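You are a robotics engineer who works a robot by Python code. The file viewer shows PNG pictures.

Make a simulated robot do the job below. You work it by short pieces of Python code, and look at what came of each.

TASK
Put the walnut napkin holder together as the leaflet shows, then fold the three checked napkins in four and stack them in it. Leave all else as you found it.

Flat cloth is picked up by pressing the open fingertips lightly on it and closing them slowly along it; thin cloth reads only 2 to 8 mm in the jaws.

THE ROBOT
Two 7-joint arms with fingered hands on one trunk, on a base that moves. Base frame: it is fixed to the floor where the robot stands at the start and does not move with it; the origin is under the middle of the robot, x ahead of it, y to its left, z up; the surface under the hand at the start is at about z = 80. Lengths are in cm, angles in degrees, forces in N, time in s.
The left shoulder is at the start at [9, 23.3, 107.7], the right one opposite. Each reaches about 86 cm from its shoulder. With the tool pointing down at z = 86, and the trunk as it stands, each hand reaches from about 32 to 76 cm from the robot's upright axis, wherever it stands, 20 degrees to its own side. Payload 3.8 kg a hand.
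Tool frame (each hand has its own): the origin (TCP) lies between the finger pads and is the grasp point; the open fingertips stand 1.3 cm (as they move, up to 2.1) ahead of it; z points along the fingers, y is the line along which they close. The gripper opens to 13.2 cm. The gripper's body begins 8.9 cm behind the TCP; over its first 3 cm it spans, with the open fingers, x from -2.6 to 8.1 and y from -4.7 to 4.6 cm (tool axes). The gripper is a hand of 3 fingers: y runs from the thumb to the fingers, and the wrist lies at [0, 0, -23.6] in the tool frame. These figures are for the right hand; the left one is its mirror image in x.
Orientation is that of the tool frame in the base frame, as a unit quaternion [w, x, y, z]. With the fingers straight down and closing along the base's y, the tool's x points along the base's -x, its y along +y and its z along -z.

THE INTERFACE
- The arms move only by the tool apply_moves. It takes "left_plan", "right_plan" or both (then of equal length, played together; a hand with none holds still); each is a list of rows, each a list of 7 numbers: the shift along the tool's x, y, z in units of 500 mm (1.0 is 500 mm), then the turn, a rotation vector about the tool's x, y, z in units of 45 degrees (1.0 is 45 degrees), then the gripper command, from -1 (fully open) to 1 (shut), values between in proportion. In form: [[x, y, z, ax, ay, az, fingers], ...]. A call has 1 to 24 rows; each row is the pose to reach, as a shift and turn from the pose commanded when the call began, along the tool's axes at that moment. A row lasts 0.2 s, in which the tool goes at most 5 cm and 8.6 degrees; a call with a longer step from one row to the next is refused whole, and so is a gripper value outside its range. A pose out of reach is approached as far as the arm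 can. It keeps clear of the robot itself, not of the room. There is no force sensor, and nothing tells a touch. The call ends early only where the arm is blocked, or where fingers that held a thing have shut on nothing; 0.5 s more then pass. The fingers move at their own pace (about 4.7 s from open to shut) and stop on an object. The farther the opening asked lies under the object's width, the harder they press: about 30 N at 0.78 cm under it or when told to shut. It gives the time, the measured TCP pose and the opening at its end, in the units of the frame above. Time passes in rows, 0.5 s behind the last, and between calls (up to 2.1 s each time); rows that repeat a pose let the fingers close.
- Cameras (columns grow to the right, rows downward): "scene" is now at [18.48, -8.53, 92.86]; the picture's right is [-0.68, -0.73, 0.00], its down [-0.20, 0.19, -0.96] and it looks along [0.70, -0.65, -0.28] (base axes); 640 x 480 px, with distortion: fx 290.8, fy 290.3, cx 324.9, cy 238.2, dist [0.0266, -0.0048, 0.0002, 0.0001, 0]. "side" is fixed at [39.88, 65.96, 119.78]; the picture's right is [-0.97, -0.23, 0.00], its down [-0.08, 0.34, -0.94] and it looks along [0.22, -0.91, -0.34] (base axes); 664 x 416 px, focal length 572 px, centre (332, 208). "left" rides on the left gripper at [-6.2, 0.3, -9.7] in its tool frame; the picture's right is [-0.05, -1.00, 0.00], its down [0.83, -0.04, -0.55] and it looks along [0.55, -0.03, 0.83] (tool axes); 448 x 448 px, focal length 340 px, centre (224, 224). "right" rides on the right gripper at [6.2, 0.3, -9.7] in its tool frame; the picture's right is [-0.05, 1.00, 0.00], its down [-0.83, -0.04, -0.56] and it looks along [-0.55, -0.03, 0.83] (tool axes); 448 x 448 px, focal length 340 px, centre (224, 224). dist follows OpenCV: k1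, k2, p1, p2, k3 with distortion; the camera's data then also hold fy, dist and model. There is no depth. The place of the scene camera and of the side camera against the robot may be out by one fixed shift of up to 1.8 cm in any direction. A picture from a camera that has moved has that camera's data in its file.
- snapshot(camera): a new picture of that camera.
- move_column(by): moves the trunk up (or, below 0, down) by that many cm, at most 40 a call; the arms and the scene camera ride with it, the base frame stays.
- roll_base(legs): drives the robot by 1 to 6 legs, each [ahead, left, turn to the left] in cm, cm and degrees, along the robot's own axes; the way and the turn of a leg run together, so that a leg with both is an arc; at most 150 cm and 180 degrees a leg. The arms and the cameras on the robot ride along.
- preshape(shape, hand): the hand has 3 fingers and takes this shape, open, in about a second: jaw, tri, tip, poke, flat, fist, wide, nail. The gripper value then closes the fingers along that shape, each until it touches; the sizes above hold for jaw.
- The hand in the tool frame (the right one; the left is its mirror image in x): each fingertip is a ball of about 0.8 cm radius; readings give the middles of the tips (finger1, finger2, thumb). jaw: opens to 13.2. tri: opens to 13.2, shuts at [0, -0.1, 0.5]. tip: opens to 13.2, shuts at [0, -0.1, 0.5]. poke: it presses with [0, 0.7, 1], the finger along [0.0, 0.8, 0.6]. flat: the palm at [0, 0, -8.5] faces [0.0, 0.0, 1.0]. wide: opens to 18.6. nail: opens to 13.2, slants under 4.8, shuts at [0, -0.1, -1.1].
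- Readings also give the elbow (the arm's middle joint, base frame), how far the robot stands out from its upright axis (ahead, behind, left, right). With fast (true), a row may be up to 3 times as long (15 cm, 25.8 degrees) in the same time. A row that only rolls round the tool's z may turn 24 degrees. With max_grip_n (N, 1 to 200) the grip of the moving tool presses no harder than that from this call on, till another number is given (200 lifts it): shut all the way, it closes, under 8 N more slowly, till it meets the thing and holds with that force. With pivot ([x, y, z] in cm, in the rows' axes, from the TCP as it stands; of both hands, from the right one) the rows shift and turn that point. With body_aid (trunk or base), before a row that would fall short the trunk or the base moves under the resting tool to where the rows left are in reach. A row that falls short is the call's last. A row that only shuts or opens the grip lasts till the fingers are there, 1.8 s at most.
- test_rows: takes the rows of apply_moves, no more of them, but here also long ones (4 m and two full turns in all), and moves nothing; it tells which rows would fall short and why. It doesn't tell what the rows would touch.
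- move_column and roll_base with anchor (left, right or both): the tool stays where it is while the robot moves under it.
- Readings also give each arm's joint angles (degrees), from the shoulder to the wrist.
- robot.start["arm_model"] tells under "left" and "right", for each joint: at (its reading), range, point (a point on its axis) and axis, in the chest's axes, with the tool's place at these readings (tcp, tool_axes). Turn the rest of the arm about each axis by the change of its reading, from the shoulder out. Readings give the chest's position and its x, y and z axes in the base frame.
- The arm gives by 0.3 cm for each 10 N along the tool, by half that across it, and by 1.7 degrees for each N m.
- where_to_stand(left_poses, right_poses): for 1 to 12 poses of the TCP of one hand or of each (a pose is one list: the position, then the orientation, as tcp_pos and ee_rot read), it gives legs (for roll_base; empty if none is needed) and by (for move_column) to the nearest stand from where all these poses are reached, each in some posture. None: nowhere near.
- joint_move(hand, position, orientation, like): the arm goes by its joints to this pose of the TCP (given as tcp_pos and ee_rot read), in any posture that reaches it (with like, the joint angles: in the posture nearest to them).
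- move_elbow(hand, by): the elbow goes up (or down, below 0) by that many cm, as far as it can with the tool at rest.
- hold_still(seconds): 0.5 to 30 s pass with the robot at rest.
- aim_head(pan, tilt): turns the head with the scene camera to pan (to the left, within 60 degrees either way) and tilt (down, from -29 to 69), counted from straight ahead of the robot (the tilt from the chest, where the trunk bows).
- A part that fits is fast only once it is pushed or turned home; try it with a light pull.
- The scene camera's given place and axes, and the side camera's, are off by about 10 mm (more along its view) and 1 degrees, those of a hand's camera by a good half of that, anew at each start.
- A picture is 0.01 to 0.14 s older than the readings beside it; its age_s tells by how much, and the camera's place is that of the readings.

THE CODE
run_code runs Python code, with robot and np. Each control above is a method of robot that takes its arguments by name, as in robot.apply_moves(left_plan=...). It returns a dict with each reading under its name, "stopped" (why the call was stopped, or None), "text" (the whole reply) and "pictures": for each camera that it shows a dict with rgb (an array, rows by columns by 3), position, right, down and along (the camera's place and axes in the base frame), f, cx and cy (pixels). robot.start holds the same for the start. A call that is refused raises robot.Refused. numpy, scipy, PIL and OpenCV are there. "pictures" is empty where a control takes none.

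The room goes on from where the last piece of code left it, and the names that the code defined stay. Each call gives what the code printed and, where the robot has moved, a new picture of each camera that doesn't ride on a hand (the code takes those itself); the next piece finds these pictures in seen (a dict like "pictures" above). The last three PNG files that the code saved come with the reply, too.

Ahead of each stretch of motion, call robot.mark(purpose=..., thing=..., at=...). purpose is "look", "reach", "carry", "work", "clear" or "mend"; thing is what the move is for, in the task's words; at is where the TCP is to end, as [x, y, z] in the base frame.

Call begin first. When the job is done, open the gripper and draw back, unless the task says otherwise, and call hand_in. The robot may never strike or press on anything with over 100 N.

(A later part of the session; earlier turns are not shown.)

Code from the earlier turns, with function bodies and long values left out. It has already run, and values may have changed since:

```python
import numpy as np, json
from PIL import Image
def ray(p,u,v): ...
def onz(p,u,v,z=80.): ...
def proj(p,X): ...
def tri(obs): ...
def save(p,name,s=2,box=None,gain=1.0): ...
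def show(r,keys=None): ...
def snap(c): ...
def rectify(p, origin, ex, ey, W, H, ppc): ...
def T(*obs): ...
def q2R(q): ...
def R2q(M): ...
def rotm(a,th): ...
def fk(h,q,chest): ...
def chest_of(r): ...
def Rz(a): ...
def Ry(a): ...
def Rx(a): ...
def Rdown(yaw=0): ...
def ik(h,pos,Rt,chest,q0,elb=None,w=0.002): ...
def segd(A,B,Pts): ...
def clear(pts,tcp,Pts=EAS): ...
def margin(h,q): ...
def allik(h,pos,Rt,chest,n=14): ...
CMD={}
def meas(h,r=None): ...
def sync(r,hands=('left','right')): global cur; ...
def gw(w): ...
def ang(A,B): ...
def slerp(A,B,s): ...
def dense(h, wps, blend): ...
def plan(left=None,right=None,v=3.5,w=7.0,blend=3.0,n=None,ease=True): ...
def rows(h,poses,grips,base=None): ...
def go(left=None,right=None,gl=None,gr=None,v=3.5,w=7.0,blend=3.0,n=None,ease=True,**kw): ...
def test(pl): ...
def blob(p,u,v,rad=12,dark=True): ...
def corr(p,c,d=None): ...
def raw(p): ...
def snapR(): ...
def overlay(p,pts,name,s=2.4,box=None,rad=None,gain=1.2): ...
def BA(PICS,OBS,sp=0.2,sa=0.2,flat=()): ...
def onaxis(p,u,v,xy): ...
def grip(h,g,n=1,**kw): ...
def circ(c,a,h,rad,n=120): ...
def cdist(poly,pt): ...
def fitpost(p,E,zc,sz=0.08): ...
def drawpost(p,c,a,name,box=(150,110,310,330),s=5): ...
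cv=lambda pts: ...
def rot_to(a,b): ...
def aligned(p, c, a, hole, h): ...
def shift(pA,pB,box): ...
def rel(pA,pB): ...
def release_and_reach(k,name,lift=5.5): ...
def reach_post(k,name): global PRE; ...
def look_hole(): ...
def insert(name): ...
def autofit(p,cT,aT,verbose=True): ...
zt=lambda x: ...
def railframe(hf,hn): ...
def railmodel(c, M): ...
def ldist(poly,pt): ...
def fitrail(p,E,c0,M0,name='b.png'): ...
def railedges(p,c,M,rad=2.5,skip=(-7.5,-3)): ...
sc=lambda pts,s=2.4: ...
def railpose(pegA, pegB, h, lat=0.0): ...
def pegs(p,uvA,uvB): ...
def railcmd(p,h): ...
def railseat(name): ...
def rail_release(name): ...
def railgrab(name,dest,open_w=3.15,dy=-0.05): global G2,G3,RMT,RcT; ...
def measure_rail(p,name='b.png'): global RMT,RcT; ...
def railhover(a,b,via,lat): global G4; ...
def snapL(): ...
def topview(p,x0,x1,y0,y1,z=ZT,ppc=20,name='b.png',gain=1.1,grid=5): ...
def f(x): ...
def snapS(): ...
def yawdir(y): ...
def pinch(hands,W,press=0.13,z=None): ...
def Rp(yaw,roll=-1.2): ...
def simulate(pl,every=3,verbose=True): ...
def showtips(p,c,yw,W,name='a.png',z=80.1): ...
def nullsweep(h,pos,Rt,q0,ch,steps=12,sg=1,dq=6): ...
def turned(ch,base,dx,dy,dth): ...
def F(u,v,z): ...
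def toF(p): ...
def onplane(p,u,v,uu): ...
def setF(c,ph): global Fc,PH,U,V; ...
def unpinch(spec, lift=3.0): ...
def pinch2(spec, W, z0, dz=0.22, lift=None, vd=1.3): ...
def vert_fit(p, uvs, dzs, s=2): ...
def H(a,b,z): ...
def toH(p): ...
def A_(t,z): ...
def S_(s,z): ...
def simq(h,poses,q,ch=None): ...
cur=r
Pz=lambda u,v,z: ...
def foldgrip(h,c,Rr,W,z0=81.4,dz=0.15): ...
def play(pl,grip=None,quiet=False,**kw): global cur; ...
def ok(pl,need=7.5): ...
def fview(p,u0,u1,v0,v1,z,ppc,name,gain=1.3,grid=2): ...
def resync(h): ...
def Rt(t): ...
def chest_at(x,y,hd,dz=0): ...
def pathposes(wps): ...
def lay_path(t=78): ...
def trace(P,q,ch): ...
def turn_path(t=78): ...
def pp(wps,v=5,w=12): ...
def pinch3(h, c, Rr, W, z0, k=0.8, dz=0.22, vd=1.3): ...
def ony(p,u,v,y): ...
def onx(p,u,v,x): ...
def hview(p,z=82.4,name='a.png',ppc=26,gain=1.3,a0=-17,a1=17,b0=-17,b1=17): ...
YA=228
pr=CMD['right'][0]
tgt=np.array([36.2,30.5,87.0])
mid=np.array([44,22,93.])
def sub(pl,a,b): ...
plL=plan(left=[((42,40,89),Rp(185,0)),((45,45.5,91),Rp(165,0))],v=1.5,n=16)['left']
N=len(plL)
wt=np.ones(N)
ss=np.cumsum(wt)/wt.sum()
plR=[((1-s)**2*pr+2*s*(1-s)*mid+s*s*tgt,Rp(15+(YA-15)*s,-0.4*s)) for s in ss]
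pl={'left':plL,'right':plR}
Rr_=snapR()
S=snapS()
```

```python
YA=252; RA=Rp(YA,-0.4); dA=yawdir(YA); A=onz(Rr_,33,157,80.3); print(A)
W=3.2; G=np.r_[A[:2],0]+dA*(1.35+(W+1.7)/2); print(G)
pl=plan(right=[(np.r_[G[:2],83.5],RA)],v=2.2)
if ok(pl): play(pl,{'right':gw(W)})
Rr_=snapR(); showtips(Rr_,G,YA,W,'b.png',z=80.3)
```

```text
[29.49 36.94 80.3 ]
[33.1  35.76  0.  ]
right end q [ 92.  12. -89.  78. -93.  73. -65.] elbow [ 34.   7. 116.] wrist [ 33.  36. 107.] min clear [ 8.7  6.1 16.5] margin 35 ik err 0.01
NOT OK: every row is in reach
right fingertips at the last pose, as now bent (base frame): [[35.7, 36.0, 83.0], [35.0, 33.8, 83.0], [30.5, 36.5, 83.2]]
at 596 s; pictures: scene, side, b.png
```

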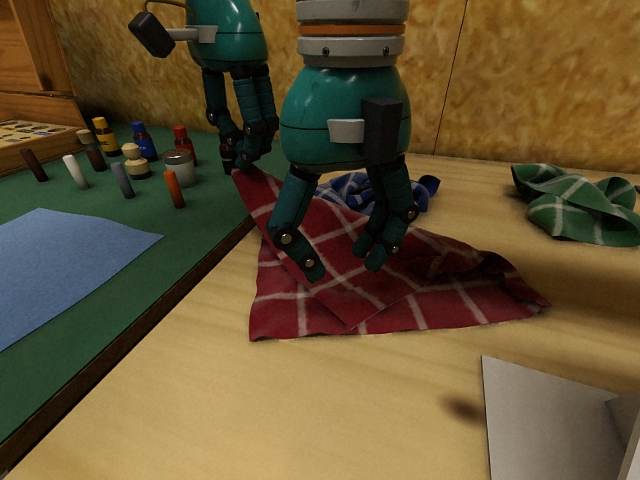

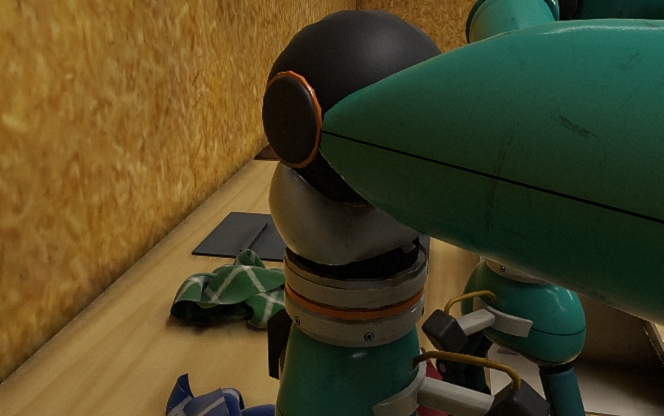

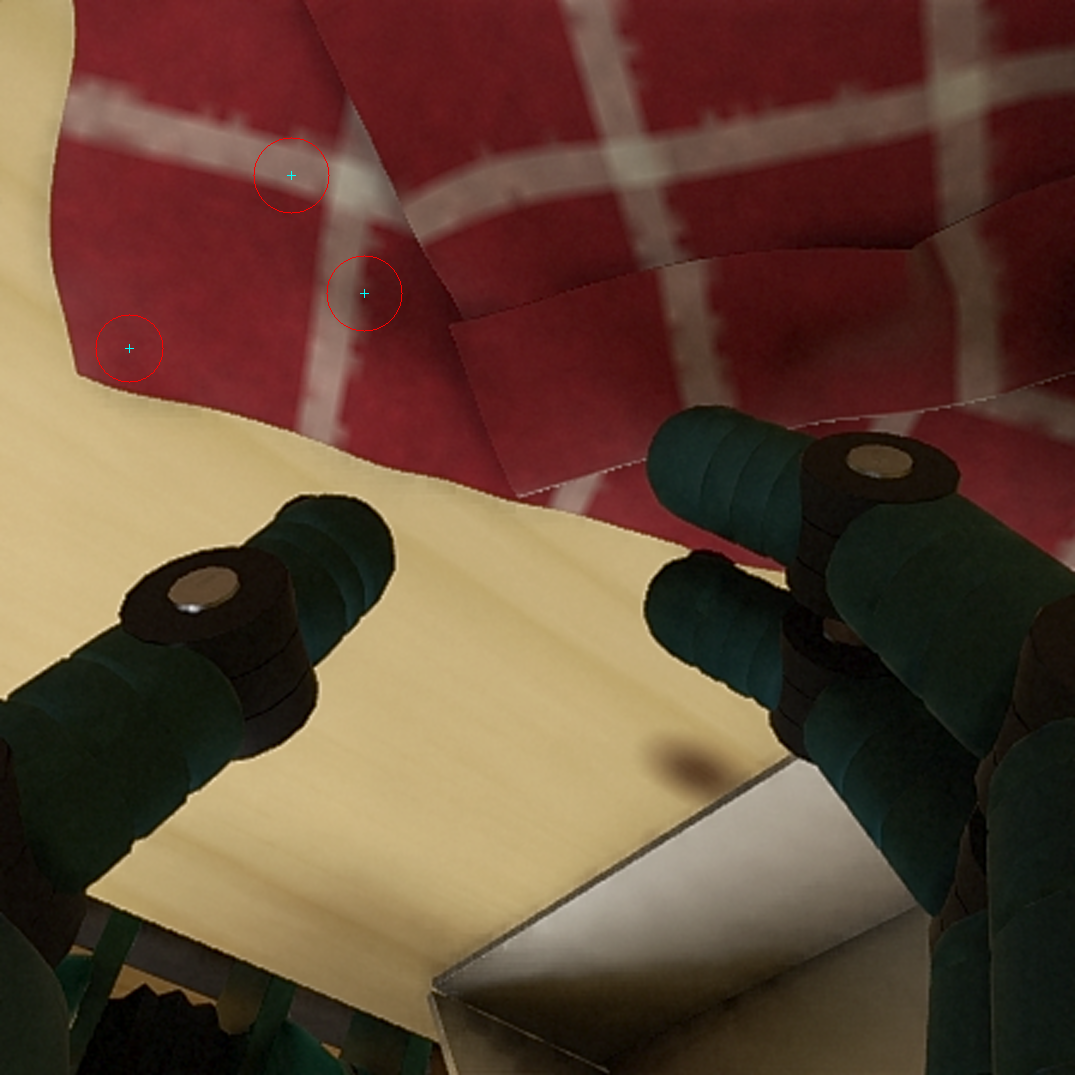

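```python
r=robot.move_elbow(hand='right',by=4.0); cur=r; print(r['stopped'],r['right_joint angles'],r['right_elbow'],r['right_tcp_pos'],CMD['right'][0],resync('right'))
pl=plan(right=[(np.r_[G[:2],83.5],RA),(np.r_[G[:2],81.0],RA)],v=2.2); print(ok(pl))
```

```text
None [99.6, 22.9, -96.1, 87.1, -84.2, 67.8, -42.7] [35.41, 2.79, 121.7] [36.06, 30.45, 87.0] [36.2 30.5 87. ] [36.1  30.39 86.99]
right end q [ 95.  10. -98.  75. -88.  66. -65.] elbow [ 33.   9. 117.] wrist [ 33.  36. 105.] min clear [ 9.6  6.1 16.5] margin 33 ik err 0.01
NOT OK: every row is in reach
right fingertips at the last pose, as now bent (base frame): [[35.7, 36.0, 80.5], [34.9, 33.8, 80.5], [30.5, 36.5, 80.7]]
False
at 597 s; pictures: scene, side
```

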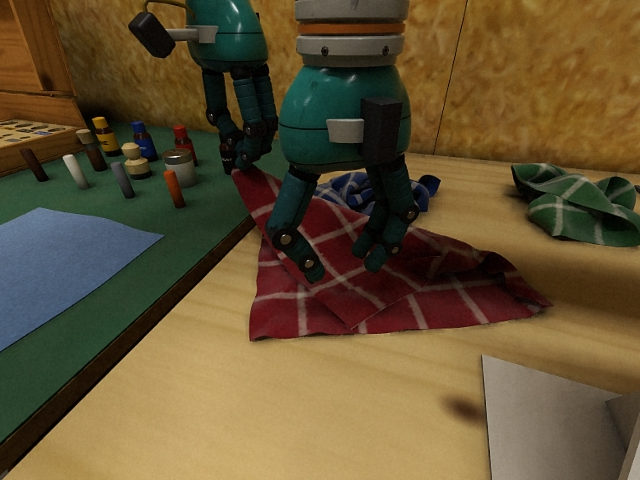

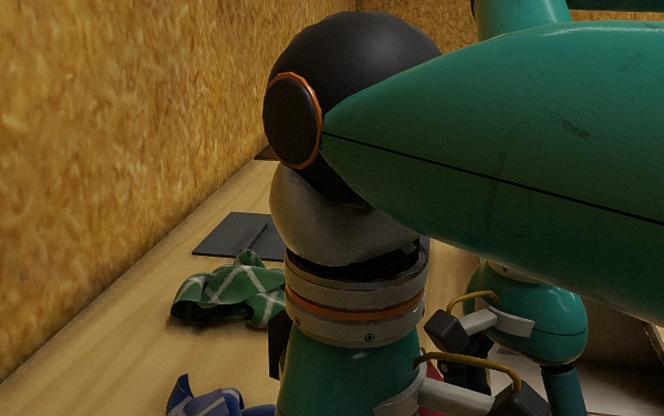

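```python
ch=chest_of(cur)
for q,el,cl,mg in nullsweep('right',CMD['right'][0],CMD['right'][1],np.array(cur['right_joint angles']),ch,steps=10,sg=1,dq=8):
    q2,pts,cl2,mg2,em=simq('right',pl['right'],q); print(q.round(0),el.round(1),'->',pts[3].round(0),pts[4].round(0),cl2,mg2,em)
```

```text
[100.  23. -96.  87. -84.  68. -43.] [ 35.4   2.8 121.7] -> [ 33.   9. 117.] [ 35.  18. 113.] [ 9.6  6.1 16.5] 33 0.01
[ 103.   22. -101.   87.  -80.   64.  -44.] [ 35.1   3.6 123.4] -> [ 33.   9. 118.] [ 35.  18. 114.] [10.9  6.9 16.5] 32 0.01
[ 106.   21. -105.   87.  -76.   60.  -45.] [ 34.6   4.4 125. ] -> [ 33.  10. 119.] [ 35.  19. 115.] [12.   7.7 16.5] 32 0.01
[ 110.   20. -109.   87.  -72.   56.  -46.] [ 34.1   5.3 126.4] -> [ 32.  11. 121.] [ 34.  19. 116.] [13.1  8.5 16.5] 31 0.01
[ 113.   19. -113.   87.  -67.   53.  -48.] [ 33.4   6.2 127.8] -> [ 32.  11. 122.] [ 34.  20. 117.] [14.2  9.3 16.5] 30 0.01
[ 116.   18. -117.   86.  -62.   50.  -50.] [ 32.7   7.2 129. ] -> [ 31.  12. 123.] [ 34.  20. 118.] [15.1 10.  16.5] 29 0.01
[ 118.   16. -121.   86.  -57.   46.  -52.] [ 31.9   8.2 130.1] -> [ 31.  13. 124.] [ 33.  21. 118.] [16.  10.7 16.5] 27 0.01
[ 121.   14. -124.   86.  -52.   44.  -55.] [ 31.1   9.3 131. ] -> [ 30.  14. 124.] [ 33.  21. 119.] [16.9 11.3 16.5] 23 0.01
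[ 123.   13. -128.   86.  -47.   41.  -58.] [ 30.2  10.2 131.7] -> [ 29.  14. 125.] [ 32.  22. 119.] [17.6 11.9 16.5] 20 0.01
[ 125.   11. -131.   86.  -41.   39.  -61.] [ 29.3  11.2 132.4] -> [ 29.  15. 126.] [ 32.  23. 120.] [18.4 12.4 16.5] 17 0.01
at 597 s; pictures: none, as the robot has not moved
```

```python
r=robot.move_elbow(hand='right',by=5.5); cur=r; print(r['stopped'],r['right_joint angles'],r['right_elbow'],r['right_tcp_pos'],resync('right'))
pl=plan(right=[(np.r_[G[:2],83.5],RA),(np.r_[G[:2],81.0],RA)],v=2.2)
if ok(pl):
    go(right=[(np.r_[G[:2],83.3],RA)],gr=gw(3.4),v=2.2)
    r=pinch2({'right':(G+dA*0.1,RA)},3.4,{'right':81.2})
Rr_=snapR(); save(Rr_,'b.png',2,gain=1.4); print(cur['left_fingertips'])
```

```text
None [110.5, 20.0, -110.6, 86.8, -70.5, 55.1, -46.1] [33.81, 5.5, 126.89] [36.1, 30.42, 87.01] [36.1  30.39 86.99]
right end q [ 104.    8. -110.   75.  -75.   55.  -67.] elbow [ 32.  11. 121.] wrist [ 33.  36. 105.] min clear [13.4  8.8 16.5] margin 31 ik err 0.01
t=598.9 right at [32.99 35.7  83.26] err [-0.11 -0.06 -0.04] ang 0.14 w 3.4 q [105.7, 9.4, -107.7, 77.5, -74.0, 57.1, -66.5] elb [32.29, 10.2, 122.48]
t=603.5 right at [33.13 35.66 81.07] err [-0.07 -0.07  0.09] ang 0.14 w 0.25 q [103.4, 7.9, -108.9, 75.2, -75.2, 55.8, -66.9] elb [32.2, 10.5, 120.82]
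right [[1.23, 0.09, 0.05], [-1.18, -0.14, 0.05], [-0.02, 0.04, -0.24]]
[[-1.27, 0.75, 0.38], [1.19, 0.02, 0.06], [0.05, 0.13, -0.15]]
at 604 s; pictures: scene, side, b.png
```

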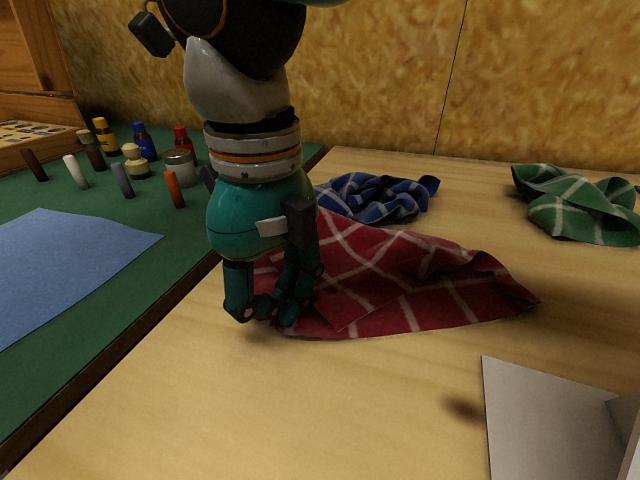

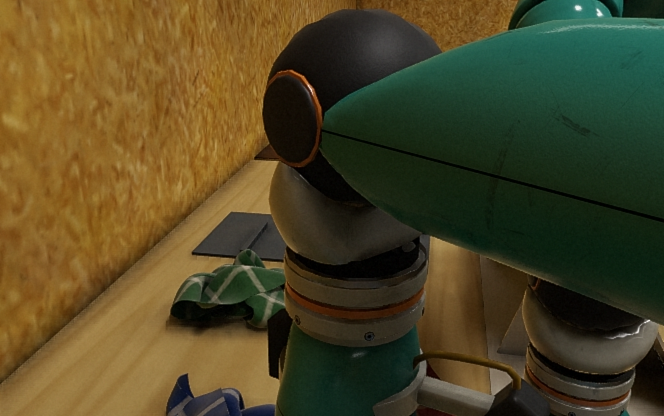

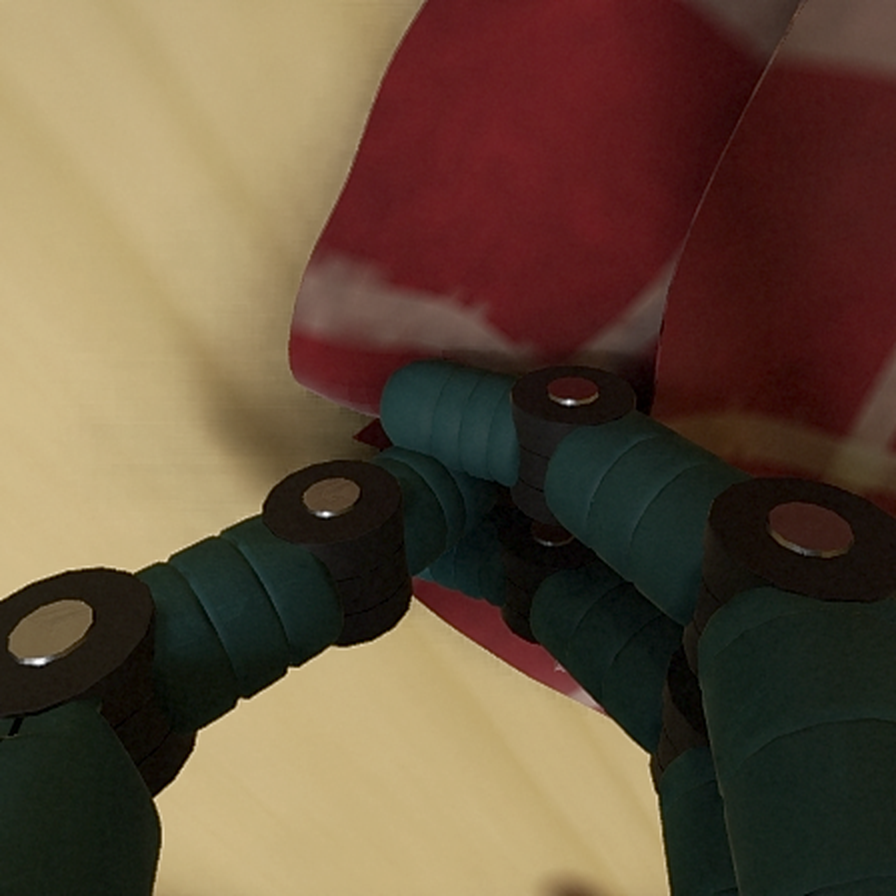

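```python
robot.mark(purpose='mend',thing='red checked napkin (second corner)',at=[33,35.7,81.0])
p=CMD['right'][0]
pl={'right':[(p+[0,0,z],RA) for z in (0.1,0.1,0.1,0.1,0.2,0.6,1.3,2.0,2.2)]}
play(pl,{'right':[gw(w) for w in (0.8,1.4,2.0,2.6,3.2,3.8,3.8,3.8,3.8)]})
Rr_=snapR(); showtips(Rr_,G,YA,3.8,'b.png',z=80.3); print(cur['left_fingertips'])
```

```text
t=606.2 right at [33.13 35.65 83.27] err [-0.07 -0.08  0.09] ang 0.26 w 3.9 q [105.5, 9.6, -107.5, 77.4, -74.3, 57.2, -66.5] elb [32.39, 10.09, 122.4]
[[-1.27, 0.75, 0.38], [1.19, 0.02, 0.06], [0.05, 0.13, -0.15]]
at 606 s; pictures: scene, side, b.png
```

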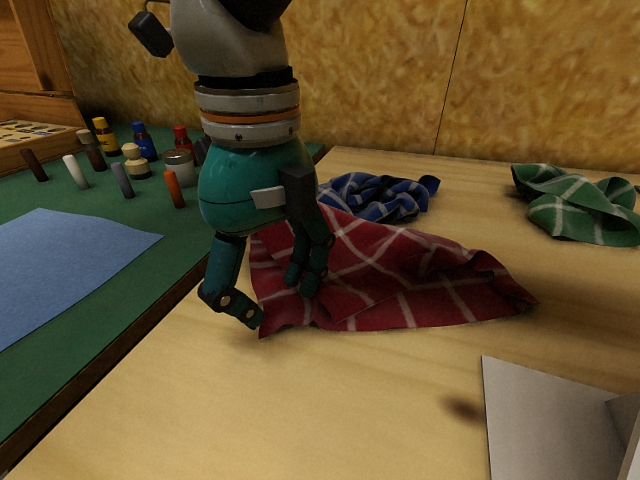

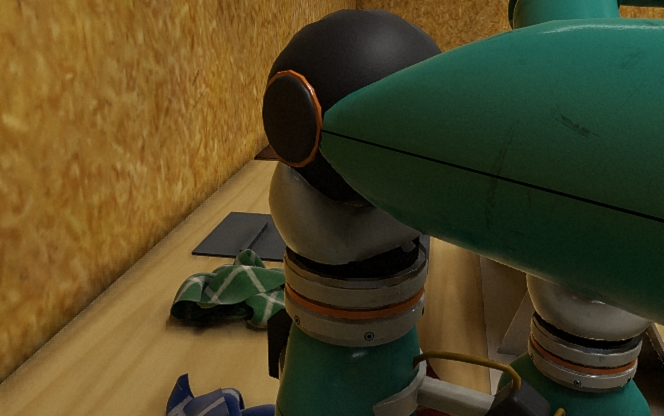

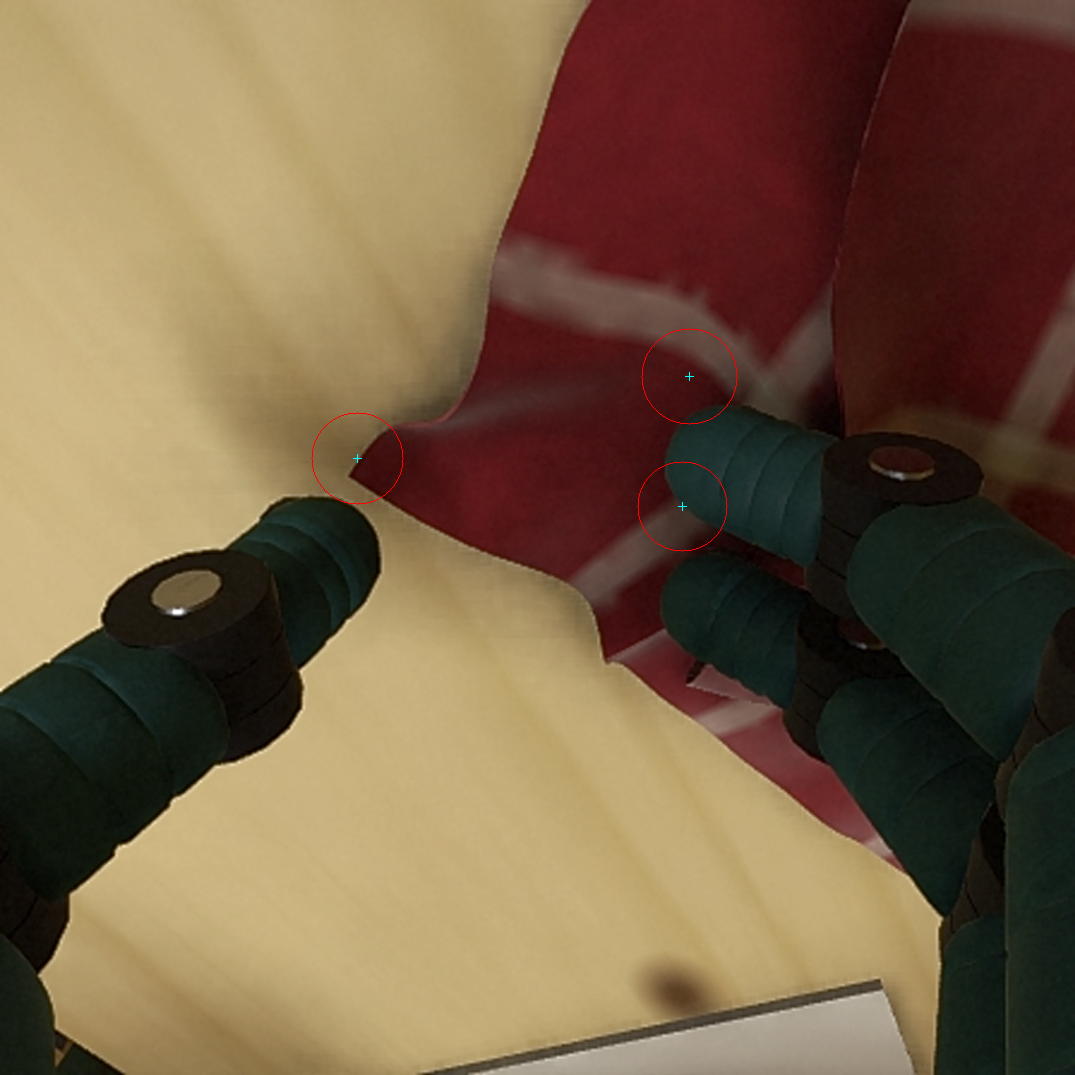

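```python
def touch(h,c,Rr,z0,target=0.28,vd=1.3):
    z=z0; play(plan(**{h:[(np.r_[c[:2],z],Rr)]},v=vd),quiet=True)
    for i in range(3):
        e=meas(h)[0][2]-z; print('touch',round(z,2),'give',round(e,2),cur[h+'_fingertips'])
        if e>=target-0.06: break
        z-=min(0.35,target-e+0.05); play({h:[(np.r_[c[:2],z],Rr)]},quiet=True)
    return z
def close(h,W,k=0.0,dz=0.25,step=0.4):
    p,Rr=CMD[h]; d=Rr[:,1].copy(); d[2]=0; d/=np.linalg.norm(d)
    ws=list(np.arange(W-step,0.3,-step))+[0,0,0]; m=len(ws)-3; tot=k*((W+1.7)/2-0.65)
    r=play({h:[(p-d*tot*min(1,(i+1)/(m+0.5))-[0,0,dz*min(1,(i+1)/(0.7*m))],Rr) for i in range(len(ws))]},{h:[gw(w) for w in ws]}); print(r[h+'_fingertips']); return r
RA=Rp(YA,-0.8)
G=G+dA*1.25
touch('right',G,RA,80.98)
r=close('right',3.8,k=-0.2)
Rr_=snapR(); save(Rr_,'b.png',2,gain=1.4); print(cur['left_fingertips'])
```

```text
touch 80.98 give 0.45 [[1.22, 2.6, 0.41], [-1.19, 2.61, 0.5], [0.04, -2.79, 0.4]]
t=611.2 right at [34.74 35.18 80.97] err [ 0.05 -0.07  0.24] ang 0.3 w 0.1 q [102.3, 8.8, -108.7, 73.5, -75.3, 56.5, -69.4] elb [32.51, 9.92, 120.39]
[[1.23, -0.26, 0.08], [-1.17, -0.02, 0.02], [0.03, 0.12, -0.15]]
[[-1.27, 0.75, 0.38], [1.19, 0.02, 0.06], [0.05, 0.13, -0.15]]
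at 611 s; pictures: scene, side, b.png
```

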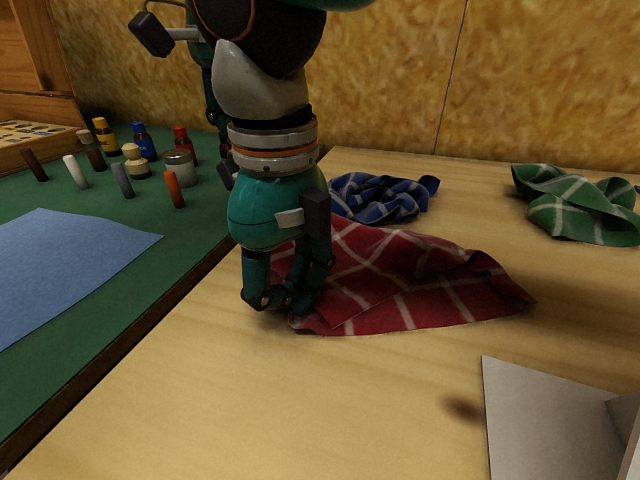

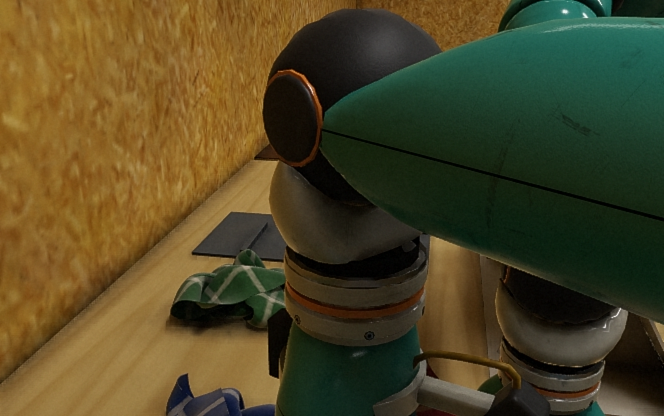

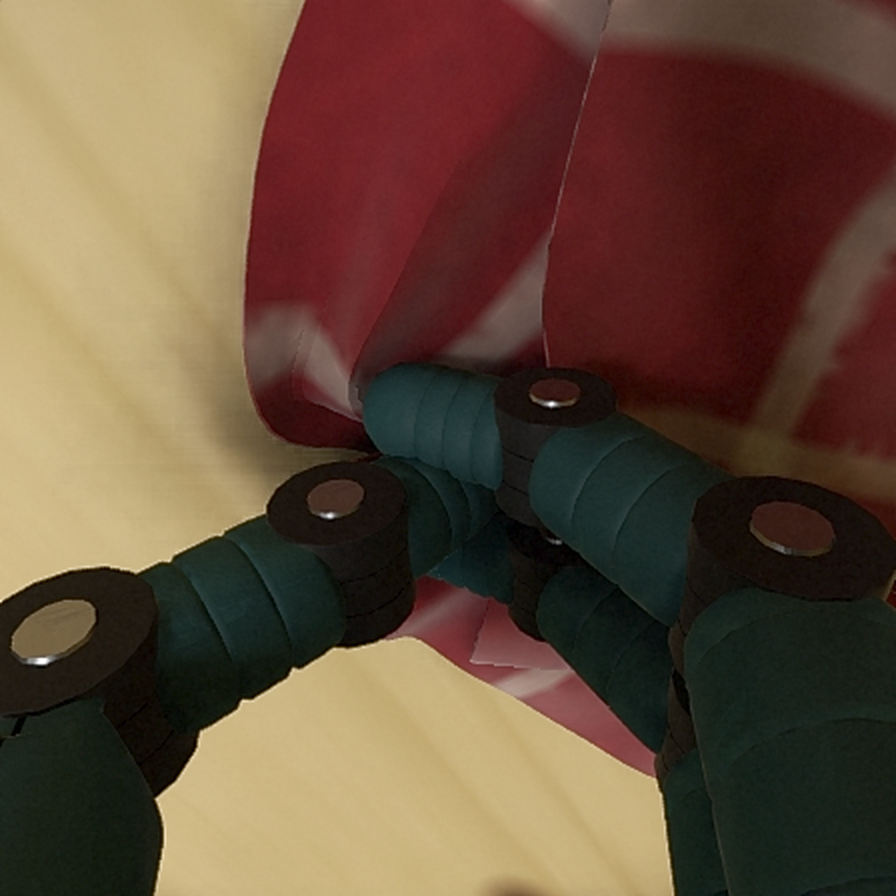

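```python
p=CMD['right'][0]
try: go(right=[(p+[0,0,3.2],RA)],v=1.3)
except RuntimeError: print(resync('right'))
print(cur['right_fingertips'],cur['left_fingertips'])
Rr_=snapR(); S=snapS(); save(Rr_,'b.png',2,gain=1.4); save(S,'a.png',8,box=(230,250,370,360),gain=1.5)
```

```text
STOPPED/SHORT: stopped in row 4 (right hand): the held thing left the tool; the commanded pose is now the measured one []
t: 612.3
left_tcp_pos: [45.0, 45.58, 91.21]
left_ee_rot: [-0.001, 0.992, -0.129, 0.005]
left_gripper_width: 0.0
left_shape: tip
left_fingertips: [[-1.27, 0.75, 0.38], [1.19, 0.02, 0.06], [0.05, 0.13, -0.15]]
left_joint angles: [77.5, 45.4, -64.5, 79.2, -98.3, 89.4, 110.9]
left_elbow: [18.89, 60.5, 115.31]
right_tcp_pos: [34.59, 35.2, 83.95]
right_ee_rot: [0.003, 0.81, 0.586, 0.003]
right_gripper_width: 0.0
right_shape: jaw
right_fingertips: [[1.16, -0.23, 0.1], [-1.13, -0.02, 0.07], [0.01, 0.25, -0.09]]
right_joint angles: [106.1, 10.8, -108.0, 76.5, -72.7, 57.4, -69.1]
right_elbow: [32.6, 9.58, 122.9]
right joints allow a turn about the tool's z of: [280.0, -100.0]
trunk travel left (down, up): [-48.4, -0.2]
robot x, y, heading: [-2.89, 17.11, 12.4]
stands out: [58.0, 28.0, 45.0, 31.0]
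chest position: [-5.19, 16.57, 118.52]
chest axes: [[0.9702, 0.217, -0.1077], [-0.2183, 0.9759, 0.0], [0.1051, 0.0235, 0.9942]]
head pan, tilt: [10.0, 36.1]
stopped in row 4 (right hand): the held thing left the tool; the commanded pose is now the measured one
[34.76 35.19 84.69]
[[1.16, -0.23, 0.1], [-1.13, -0.02, 0.07], [0.01, 0.25, -0.09]] [[-1.27, 0.75, 0.38], [1.19, 0.02, 0.06], [0.05, 0.13, -0.15]]
at 612 s; pictures: scene, side, b.png, a.png
```

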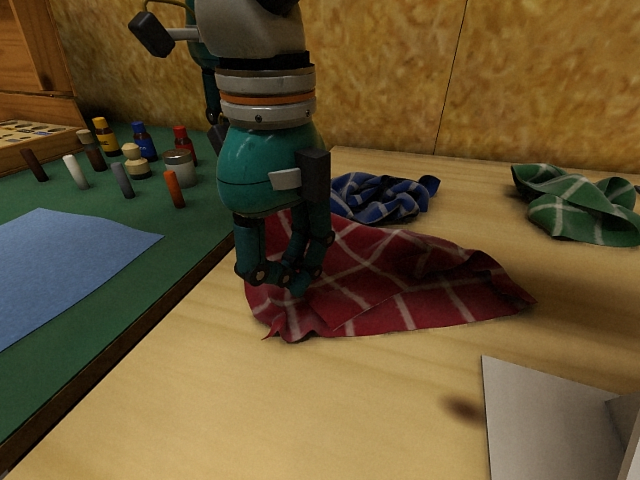

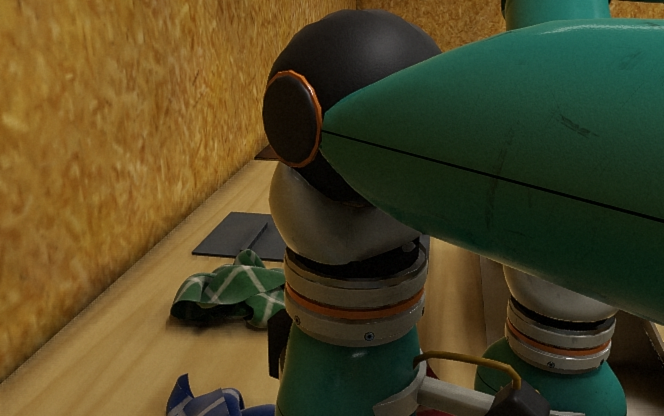

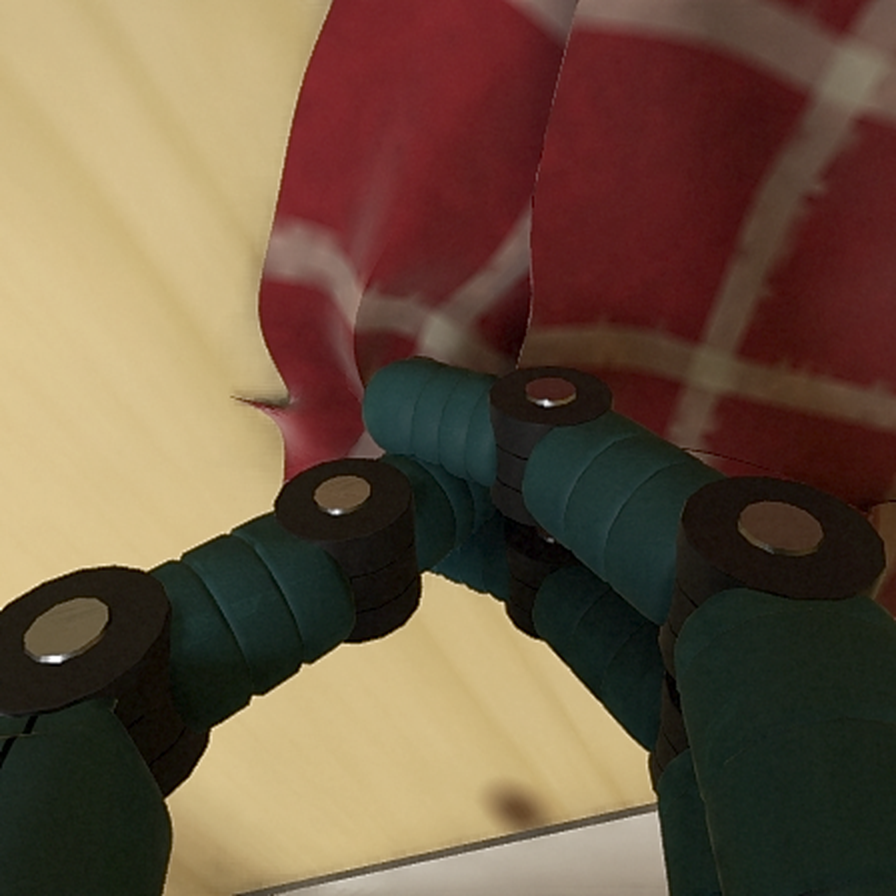

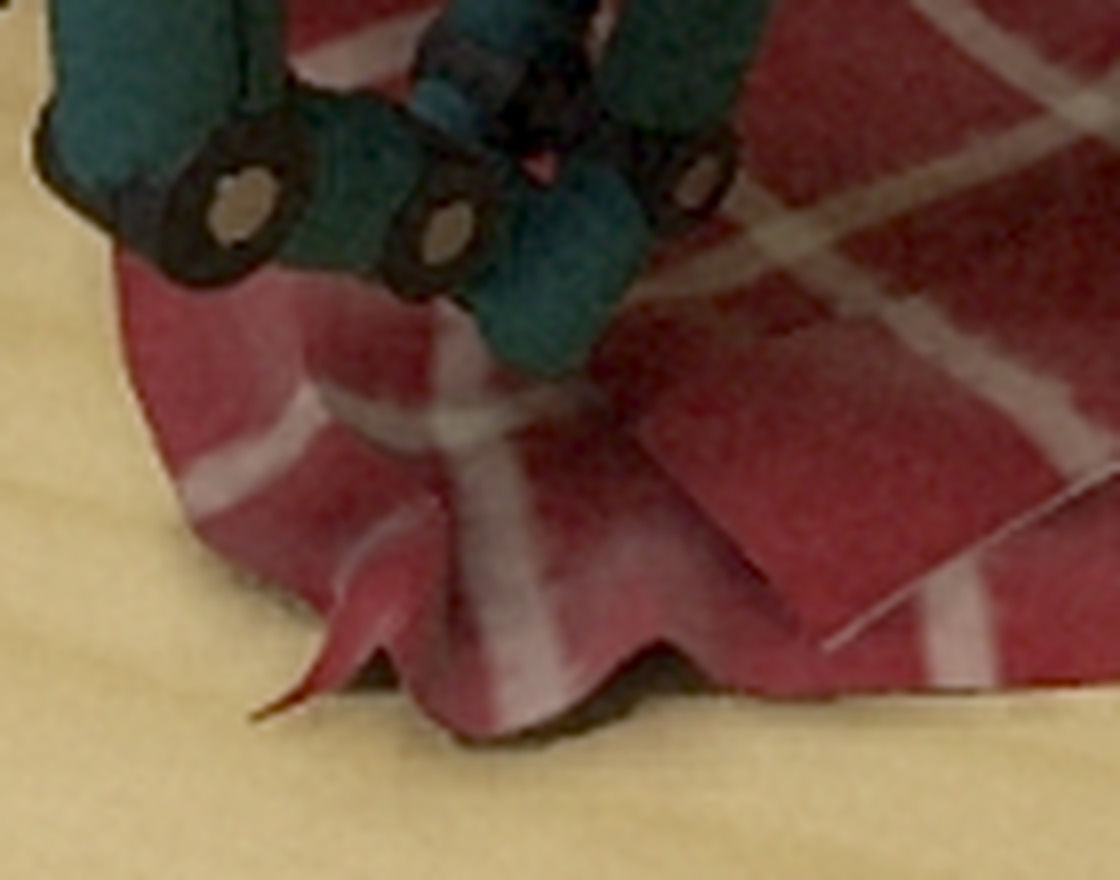

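```python
def fixcmd(h):
    pc=resync(h); CMD[h]=(pc+ (0 if h=='left' else 0),meas(h)[1]); print('cmd',h,pc)
fixcmd('right')
tipA,e1=T((Rr_,232,398,2),(S,230*8+252,250*8+718,8)); print(tipA,e1)
rootA,e2=T((Rr_,300,412,2),(S,230*8+385,250*8+590,8)); print(rootA,e2)
print(onz(S,230+252/8,250+718/8,80.6),onz(S,230+440/8,250+500/8,81.2),onz(S,230+460/8,250+425/8,80.4))
robot.mark(purpose='mend',thing='red checked napkin (second corner)',at=[32.5,36,81.2])
pl=plan(right=[((33,35.8,85.3),Rp(165,-0.4))],w=15)
if ok(pl): play(pl,{'right':gw(3.6)},fast=True)
Rr_=snapR(); S=snapS(); save(Rr_,'b.png',2,gain=1.4); topview(Rr_,26,42,28,44,80.6,50,'c.png',1.5,1); print(cur['left_fingertips'])
```

```text
cmd right [34.76 35.19 84.69]
[30.18 35.71 79.95] [0.29, 0.29]
[31.8  35.01 80.58] [0.46, 0.46]
[30.01 35.15 80.6 ] [33.12 34.44 81.2 ] [34.84 35.18 80.4 ]
right end q [ 114.    8. -116.   78.  -60.   51.   15.] elbow [ 31.  12. 127.] wrist [ 33.  36. 109.] min clear [15.8 11.1 20. ] margin 31 ik err 0.01
t=614.3 right at [33.08 35.88 85.3 ] err [0.08 0.08 0.  ] ang 1.05 w 3.65 q [115.2, 7.7, -115.8, 78.9, -61.5, 50.4, 17.0] elb [30.69, 12.0, 126.81]
[[-1.27, 0.75, 0.38], [1.19, 0.02, 0.06], [0.05, 0.13, -0.15]]
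at 614 s; pictures: scene, side, b.png, c.png
```

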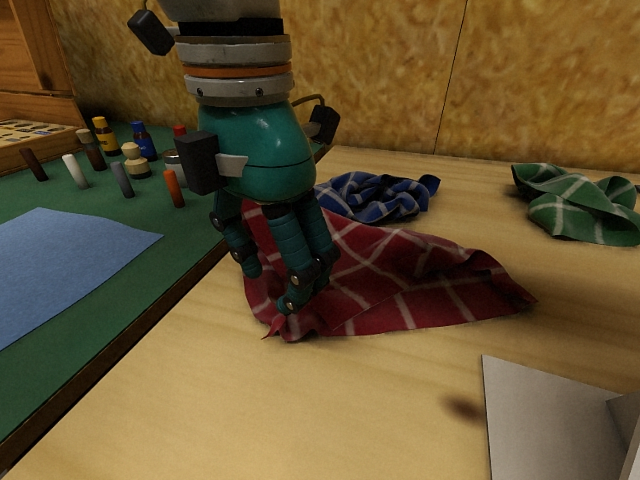

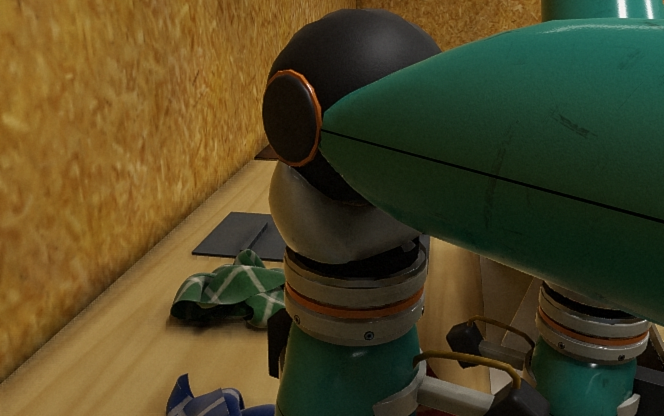

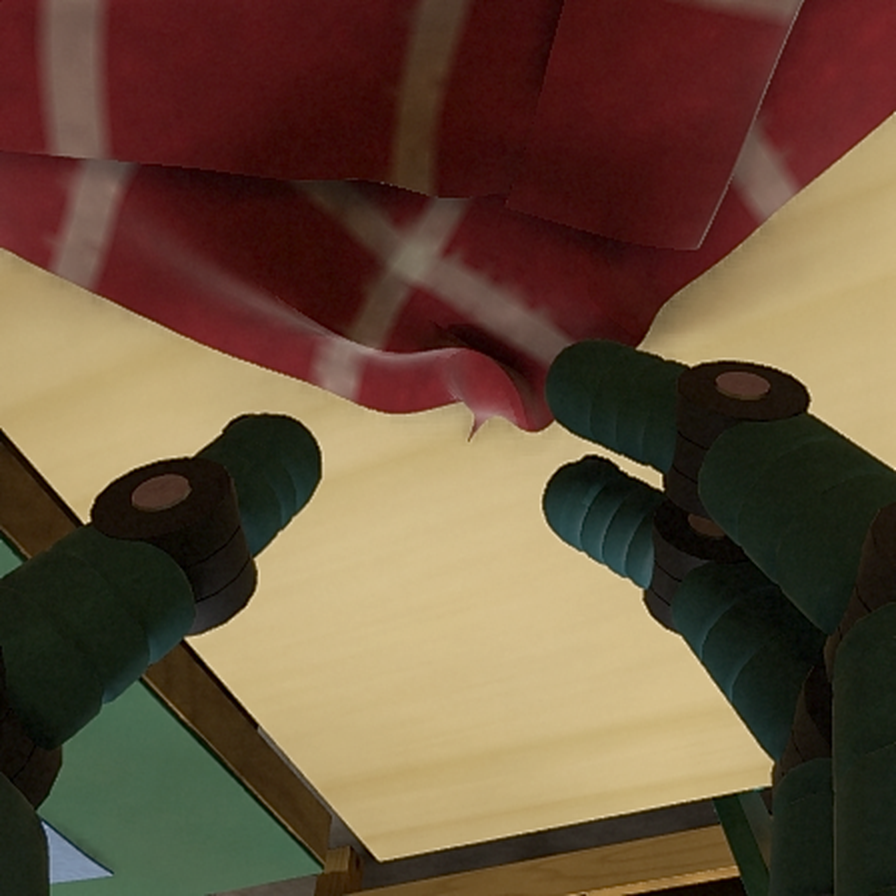

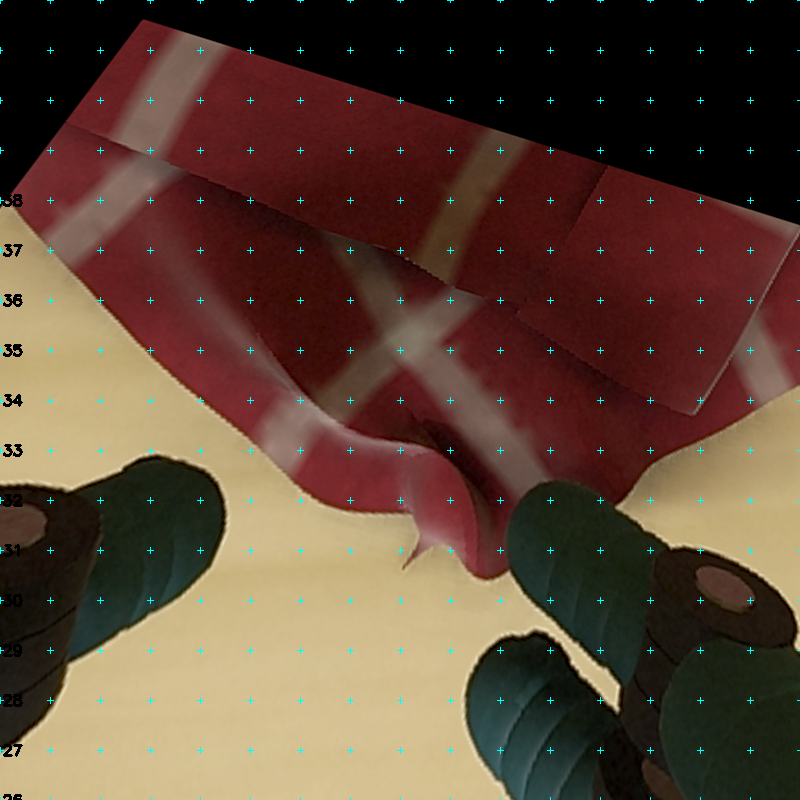

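```python
RA=Rp(165,-0.4); G=np.array([33.15,35.45,0])
r=pinch2({'right':(G,RA)},3.6,{'right':81.15})
Rr_=snapR(); save(Rr_,'b.png',2,gain=1.4); print(cur['left_fingertips'])
```

```text
t=618.9 right at [33.25 35.5  81.2 ] err [0.1  0.05 0.27] ang 1.06 w 0.9 q [110.8, 5.2, -118.3, 75.9, -63.8, 47.9, 16.8] elb [30.8, 12.59, 123.82]
right [[1.2, 0.7, 0.33], [-1.22, 0.68, 0.22], [0.07, -0.64, 0.08]]
[[-1.27, 0.75, 0.38], [1.19, 0.02, 0.06], [0.05, 0.13, -0.15]]
at 619 s; pictures: scene, side, b.png
```

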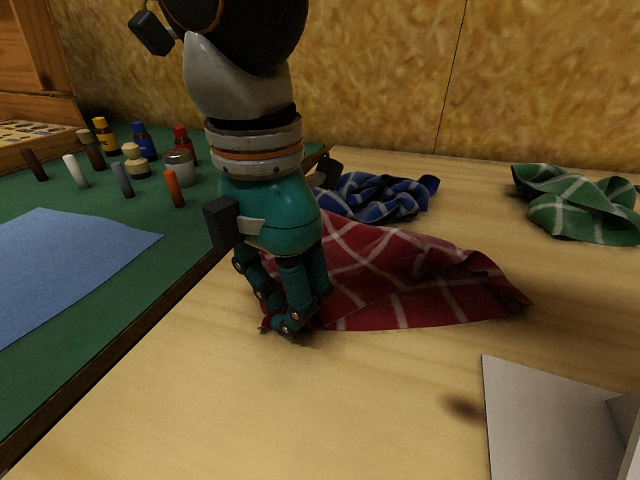

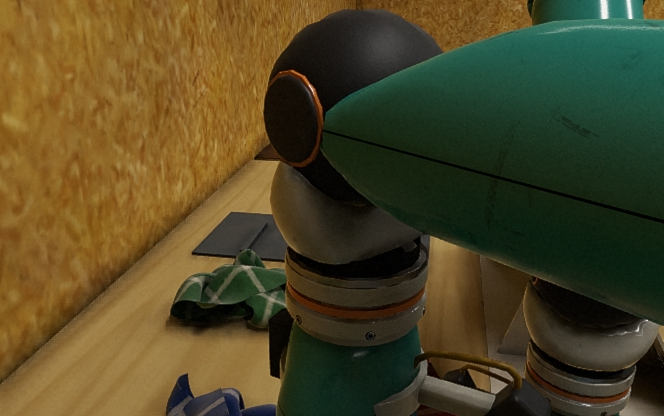

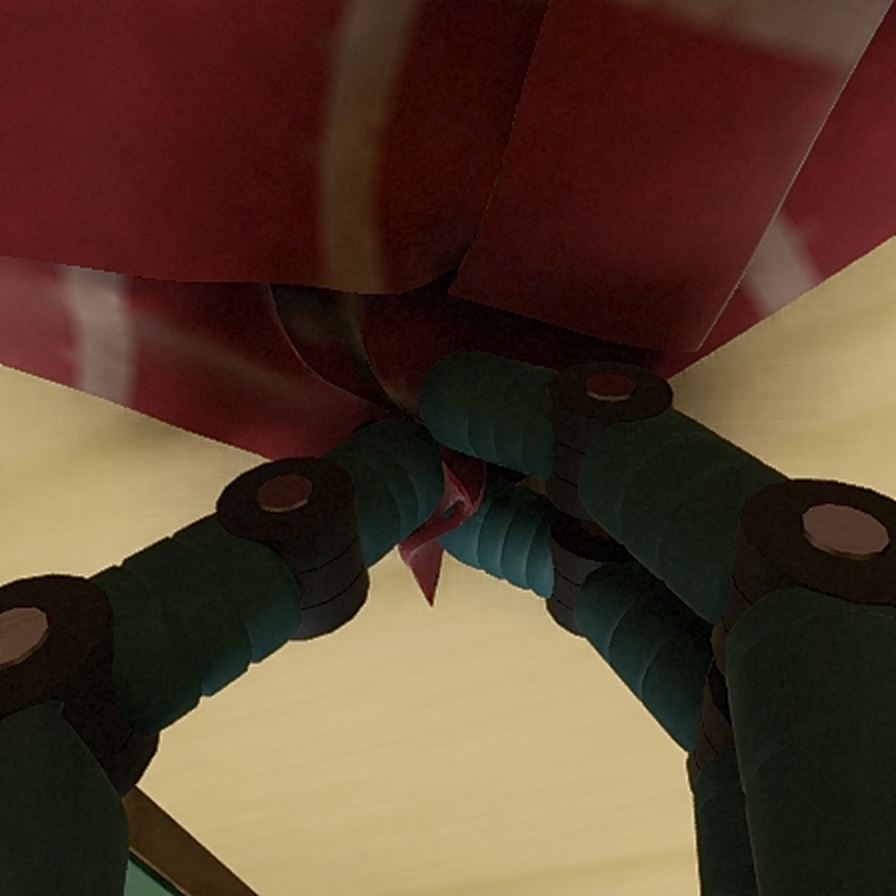

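```python
setF((51,29.2),23)
RL=Rp(156,0); RR=Rp(180,0)
robot.mark(purpose='work',thing='red checked napkin (first fold)',at=list(map(float,F(0,0,112))))
pl=plan(right=[((33.4,35.2,84.5),Rp(165,0)),((39,27.5,93),Rp(170,0)),((48,21,104),Rp(176,0)),(F(0.5,-11.6,112.5),RR)],
        left=[((45,45.3,93),Rp(163,0)),((45,44,100),Rp(160,0)),((45.8,42,107),RL),(F(0.5,11.6,112.5),RL)],v=2.6,blend=3)
print([round(np.linalg.norm(a[0]-b[0]),1) for a,b in zip(pl['left'],pl['right'])])
if ok(pl): play(pl)
S=snapS(); save(S,'a.png',2,gain=1.3); print(cur['left_fingertips'],cur['right_fingertips'])
```

```text
[np.float64(18.1), np.float64(17.5), np.float64(17.4), np.float64(17.5), np.float64(17.8), np.float64(18.2), np.float64(18.6), np.float64(18.9), np.float64(19.1), np.float64(19.5), np.float64(19.9), np.float64(20.5), np.float64(21.0), np.float64(21.4), np.float64(21.8), np.float64(22.1), np.float64(22.6), np.float64(23.0), np.float64(23.2)]
left end q [100.  39. -59.  65. -88. 109. 102.] elbow [ 22.  54. 127.] wrist [ 47.  40. 136.] min clear [42.1 33.9 29.7] margin 6 ik err 0.01
right end q [ 120.   33. -107.   46.  -52.   90.  -46.] elbow [ 33.  -0. 134.] wrist [ 56.  19. 136.] min clear [16.8 11.2 14.5] margin 25 ik err 0.0
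STOPPED/SHORT: None ['left']
t: 623.2
left_tcp_pos: [46.54, 40.09, 113.64]
left_ee_rot: [-0.006, 0.978, -0.207, 0.012]
left_gripper_width: 0.0
left_shape: tip
left_fingertips: [[-1.27, 0.75, 0.38], [1.19, 0.02, 0.06], [0.05, 0.13, -0.15]]
left_joint angles: [106.2, 43.0, -69.9, 67.9, -79.3, 102.5, 102.9]
left_elbow: [21.23, 55.0, 129.7]
right_tcp_pos: [55.66, 18.65, 112.65]
right_ee_rot: [-0.001, 1.0, 0.002, 0.007]
right_gripper_width: 0.7
right_shape: jaw
right_fingertips: [[1.18, 0.63, 0.24], [-1.17, 0.67, 0.35], [0.07, -0.64, 0.08]]
right_joint angles: [120.5, 34.9, -106.0, 49.7, -53.1, 89.1, -44.2]
right_elbow: [32.91, -1.19, 134.69]
left joints allow a turn about the tool's z of: [270.0, -70.0]
right joints allow a turn about the tool's z of: [230.0, -130.0]
trunk travel left (down, up): [-48.4, -0.2]
robot x, y, heading: [-2.89, 17.11, 12.4]
stands out: [66.0, 28.0, 39.0, 34.0]
chest position: [-5.18, 16.57, 118.52]
chest axes: [[0.9701, 0.217, -0.1085], [-0.2183, 0.9759, 0.0], [0.1059, 0.0236, 0.9941]]
head pan, tilt: [10.0, 36.1]
Traceback (most recent call last):
  File "code203", line 8, in <module>
    if ok(pl): play(pl)
               ~~~~^^^^
  File "code131", line 14, in play
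    print('STOPPED/SHORT:',r['stopped'],bad); print(r['text']); sync(r,tuple(pl)); raise RuntimeError('move ended short')
                                                                                   ^^^^^^^^^^^^^^^^^^^^^^^^^^^^^^^^^^^^^^
RuntimeError: move ended short
at 623 s; pictures: scene, side
```

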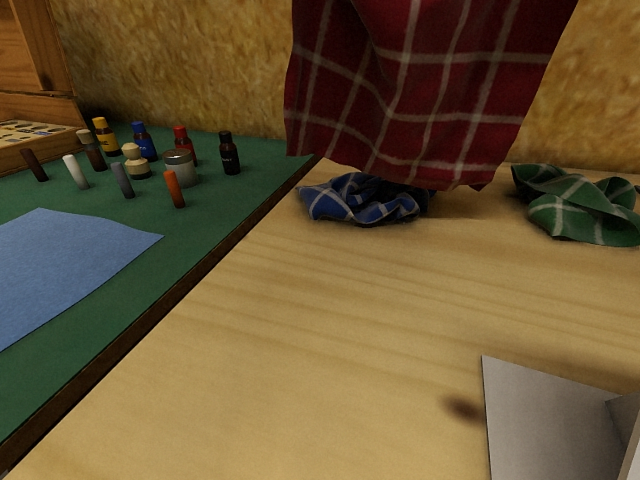

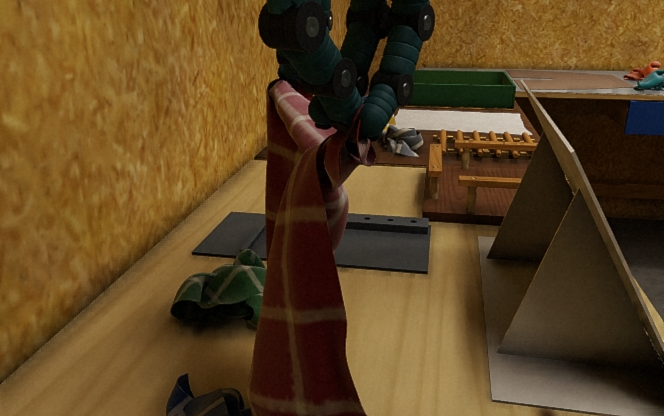

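```python
fixcmd('left'); fixcmd('right')
S=snapS(); Ll=snapL(); Rr_=snapR(); save(S,'a.png',3,box=(240,0,640,260),gain=1.5)
Image.fromarray(np.clip(255*(np.hstack([Ll['rgb'],Rr_['rgb']])/255.)**(1/1.3),0,255).astype(np.uint8)).resize((1792,896),Image.LANCZOS).save('c.png')
def both(name='c.png',g=1.3):
    global Ll,Rr_
    Ll=snapL(); Rr_=snapR()
    Image.fromarray(np.clip(255*(np.hstack([Ll['rgb'],Rr_['rgb']])/255.)**(1/g),0,255).astype(np.uint8)).resize((1792,896),Image.LANCZOS).save(name)
```

```text
cmd left [ 46.73  40.14 113.37]
cmd right [ 55.97  18.79 112.49]
at 625 s; pictures: scene, side, a.png, c.png
```

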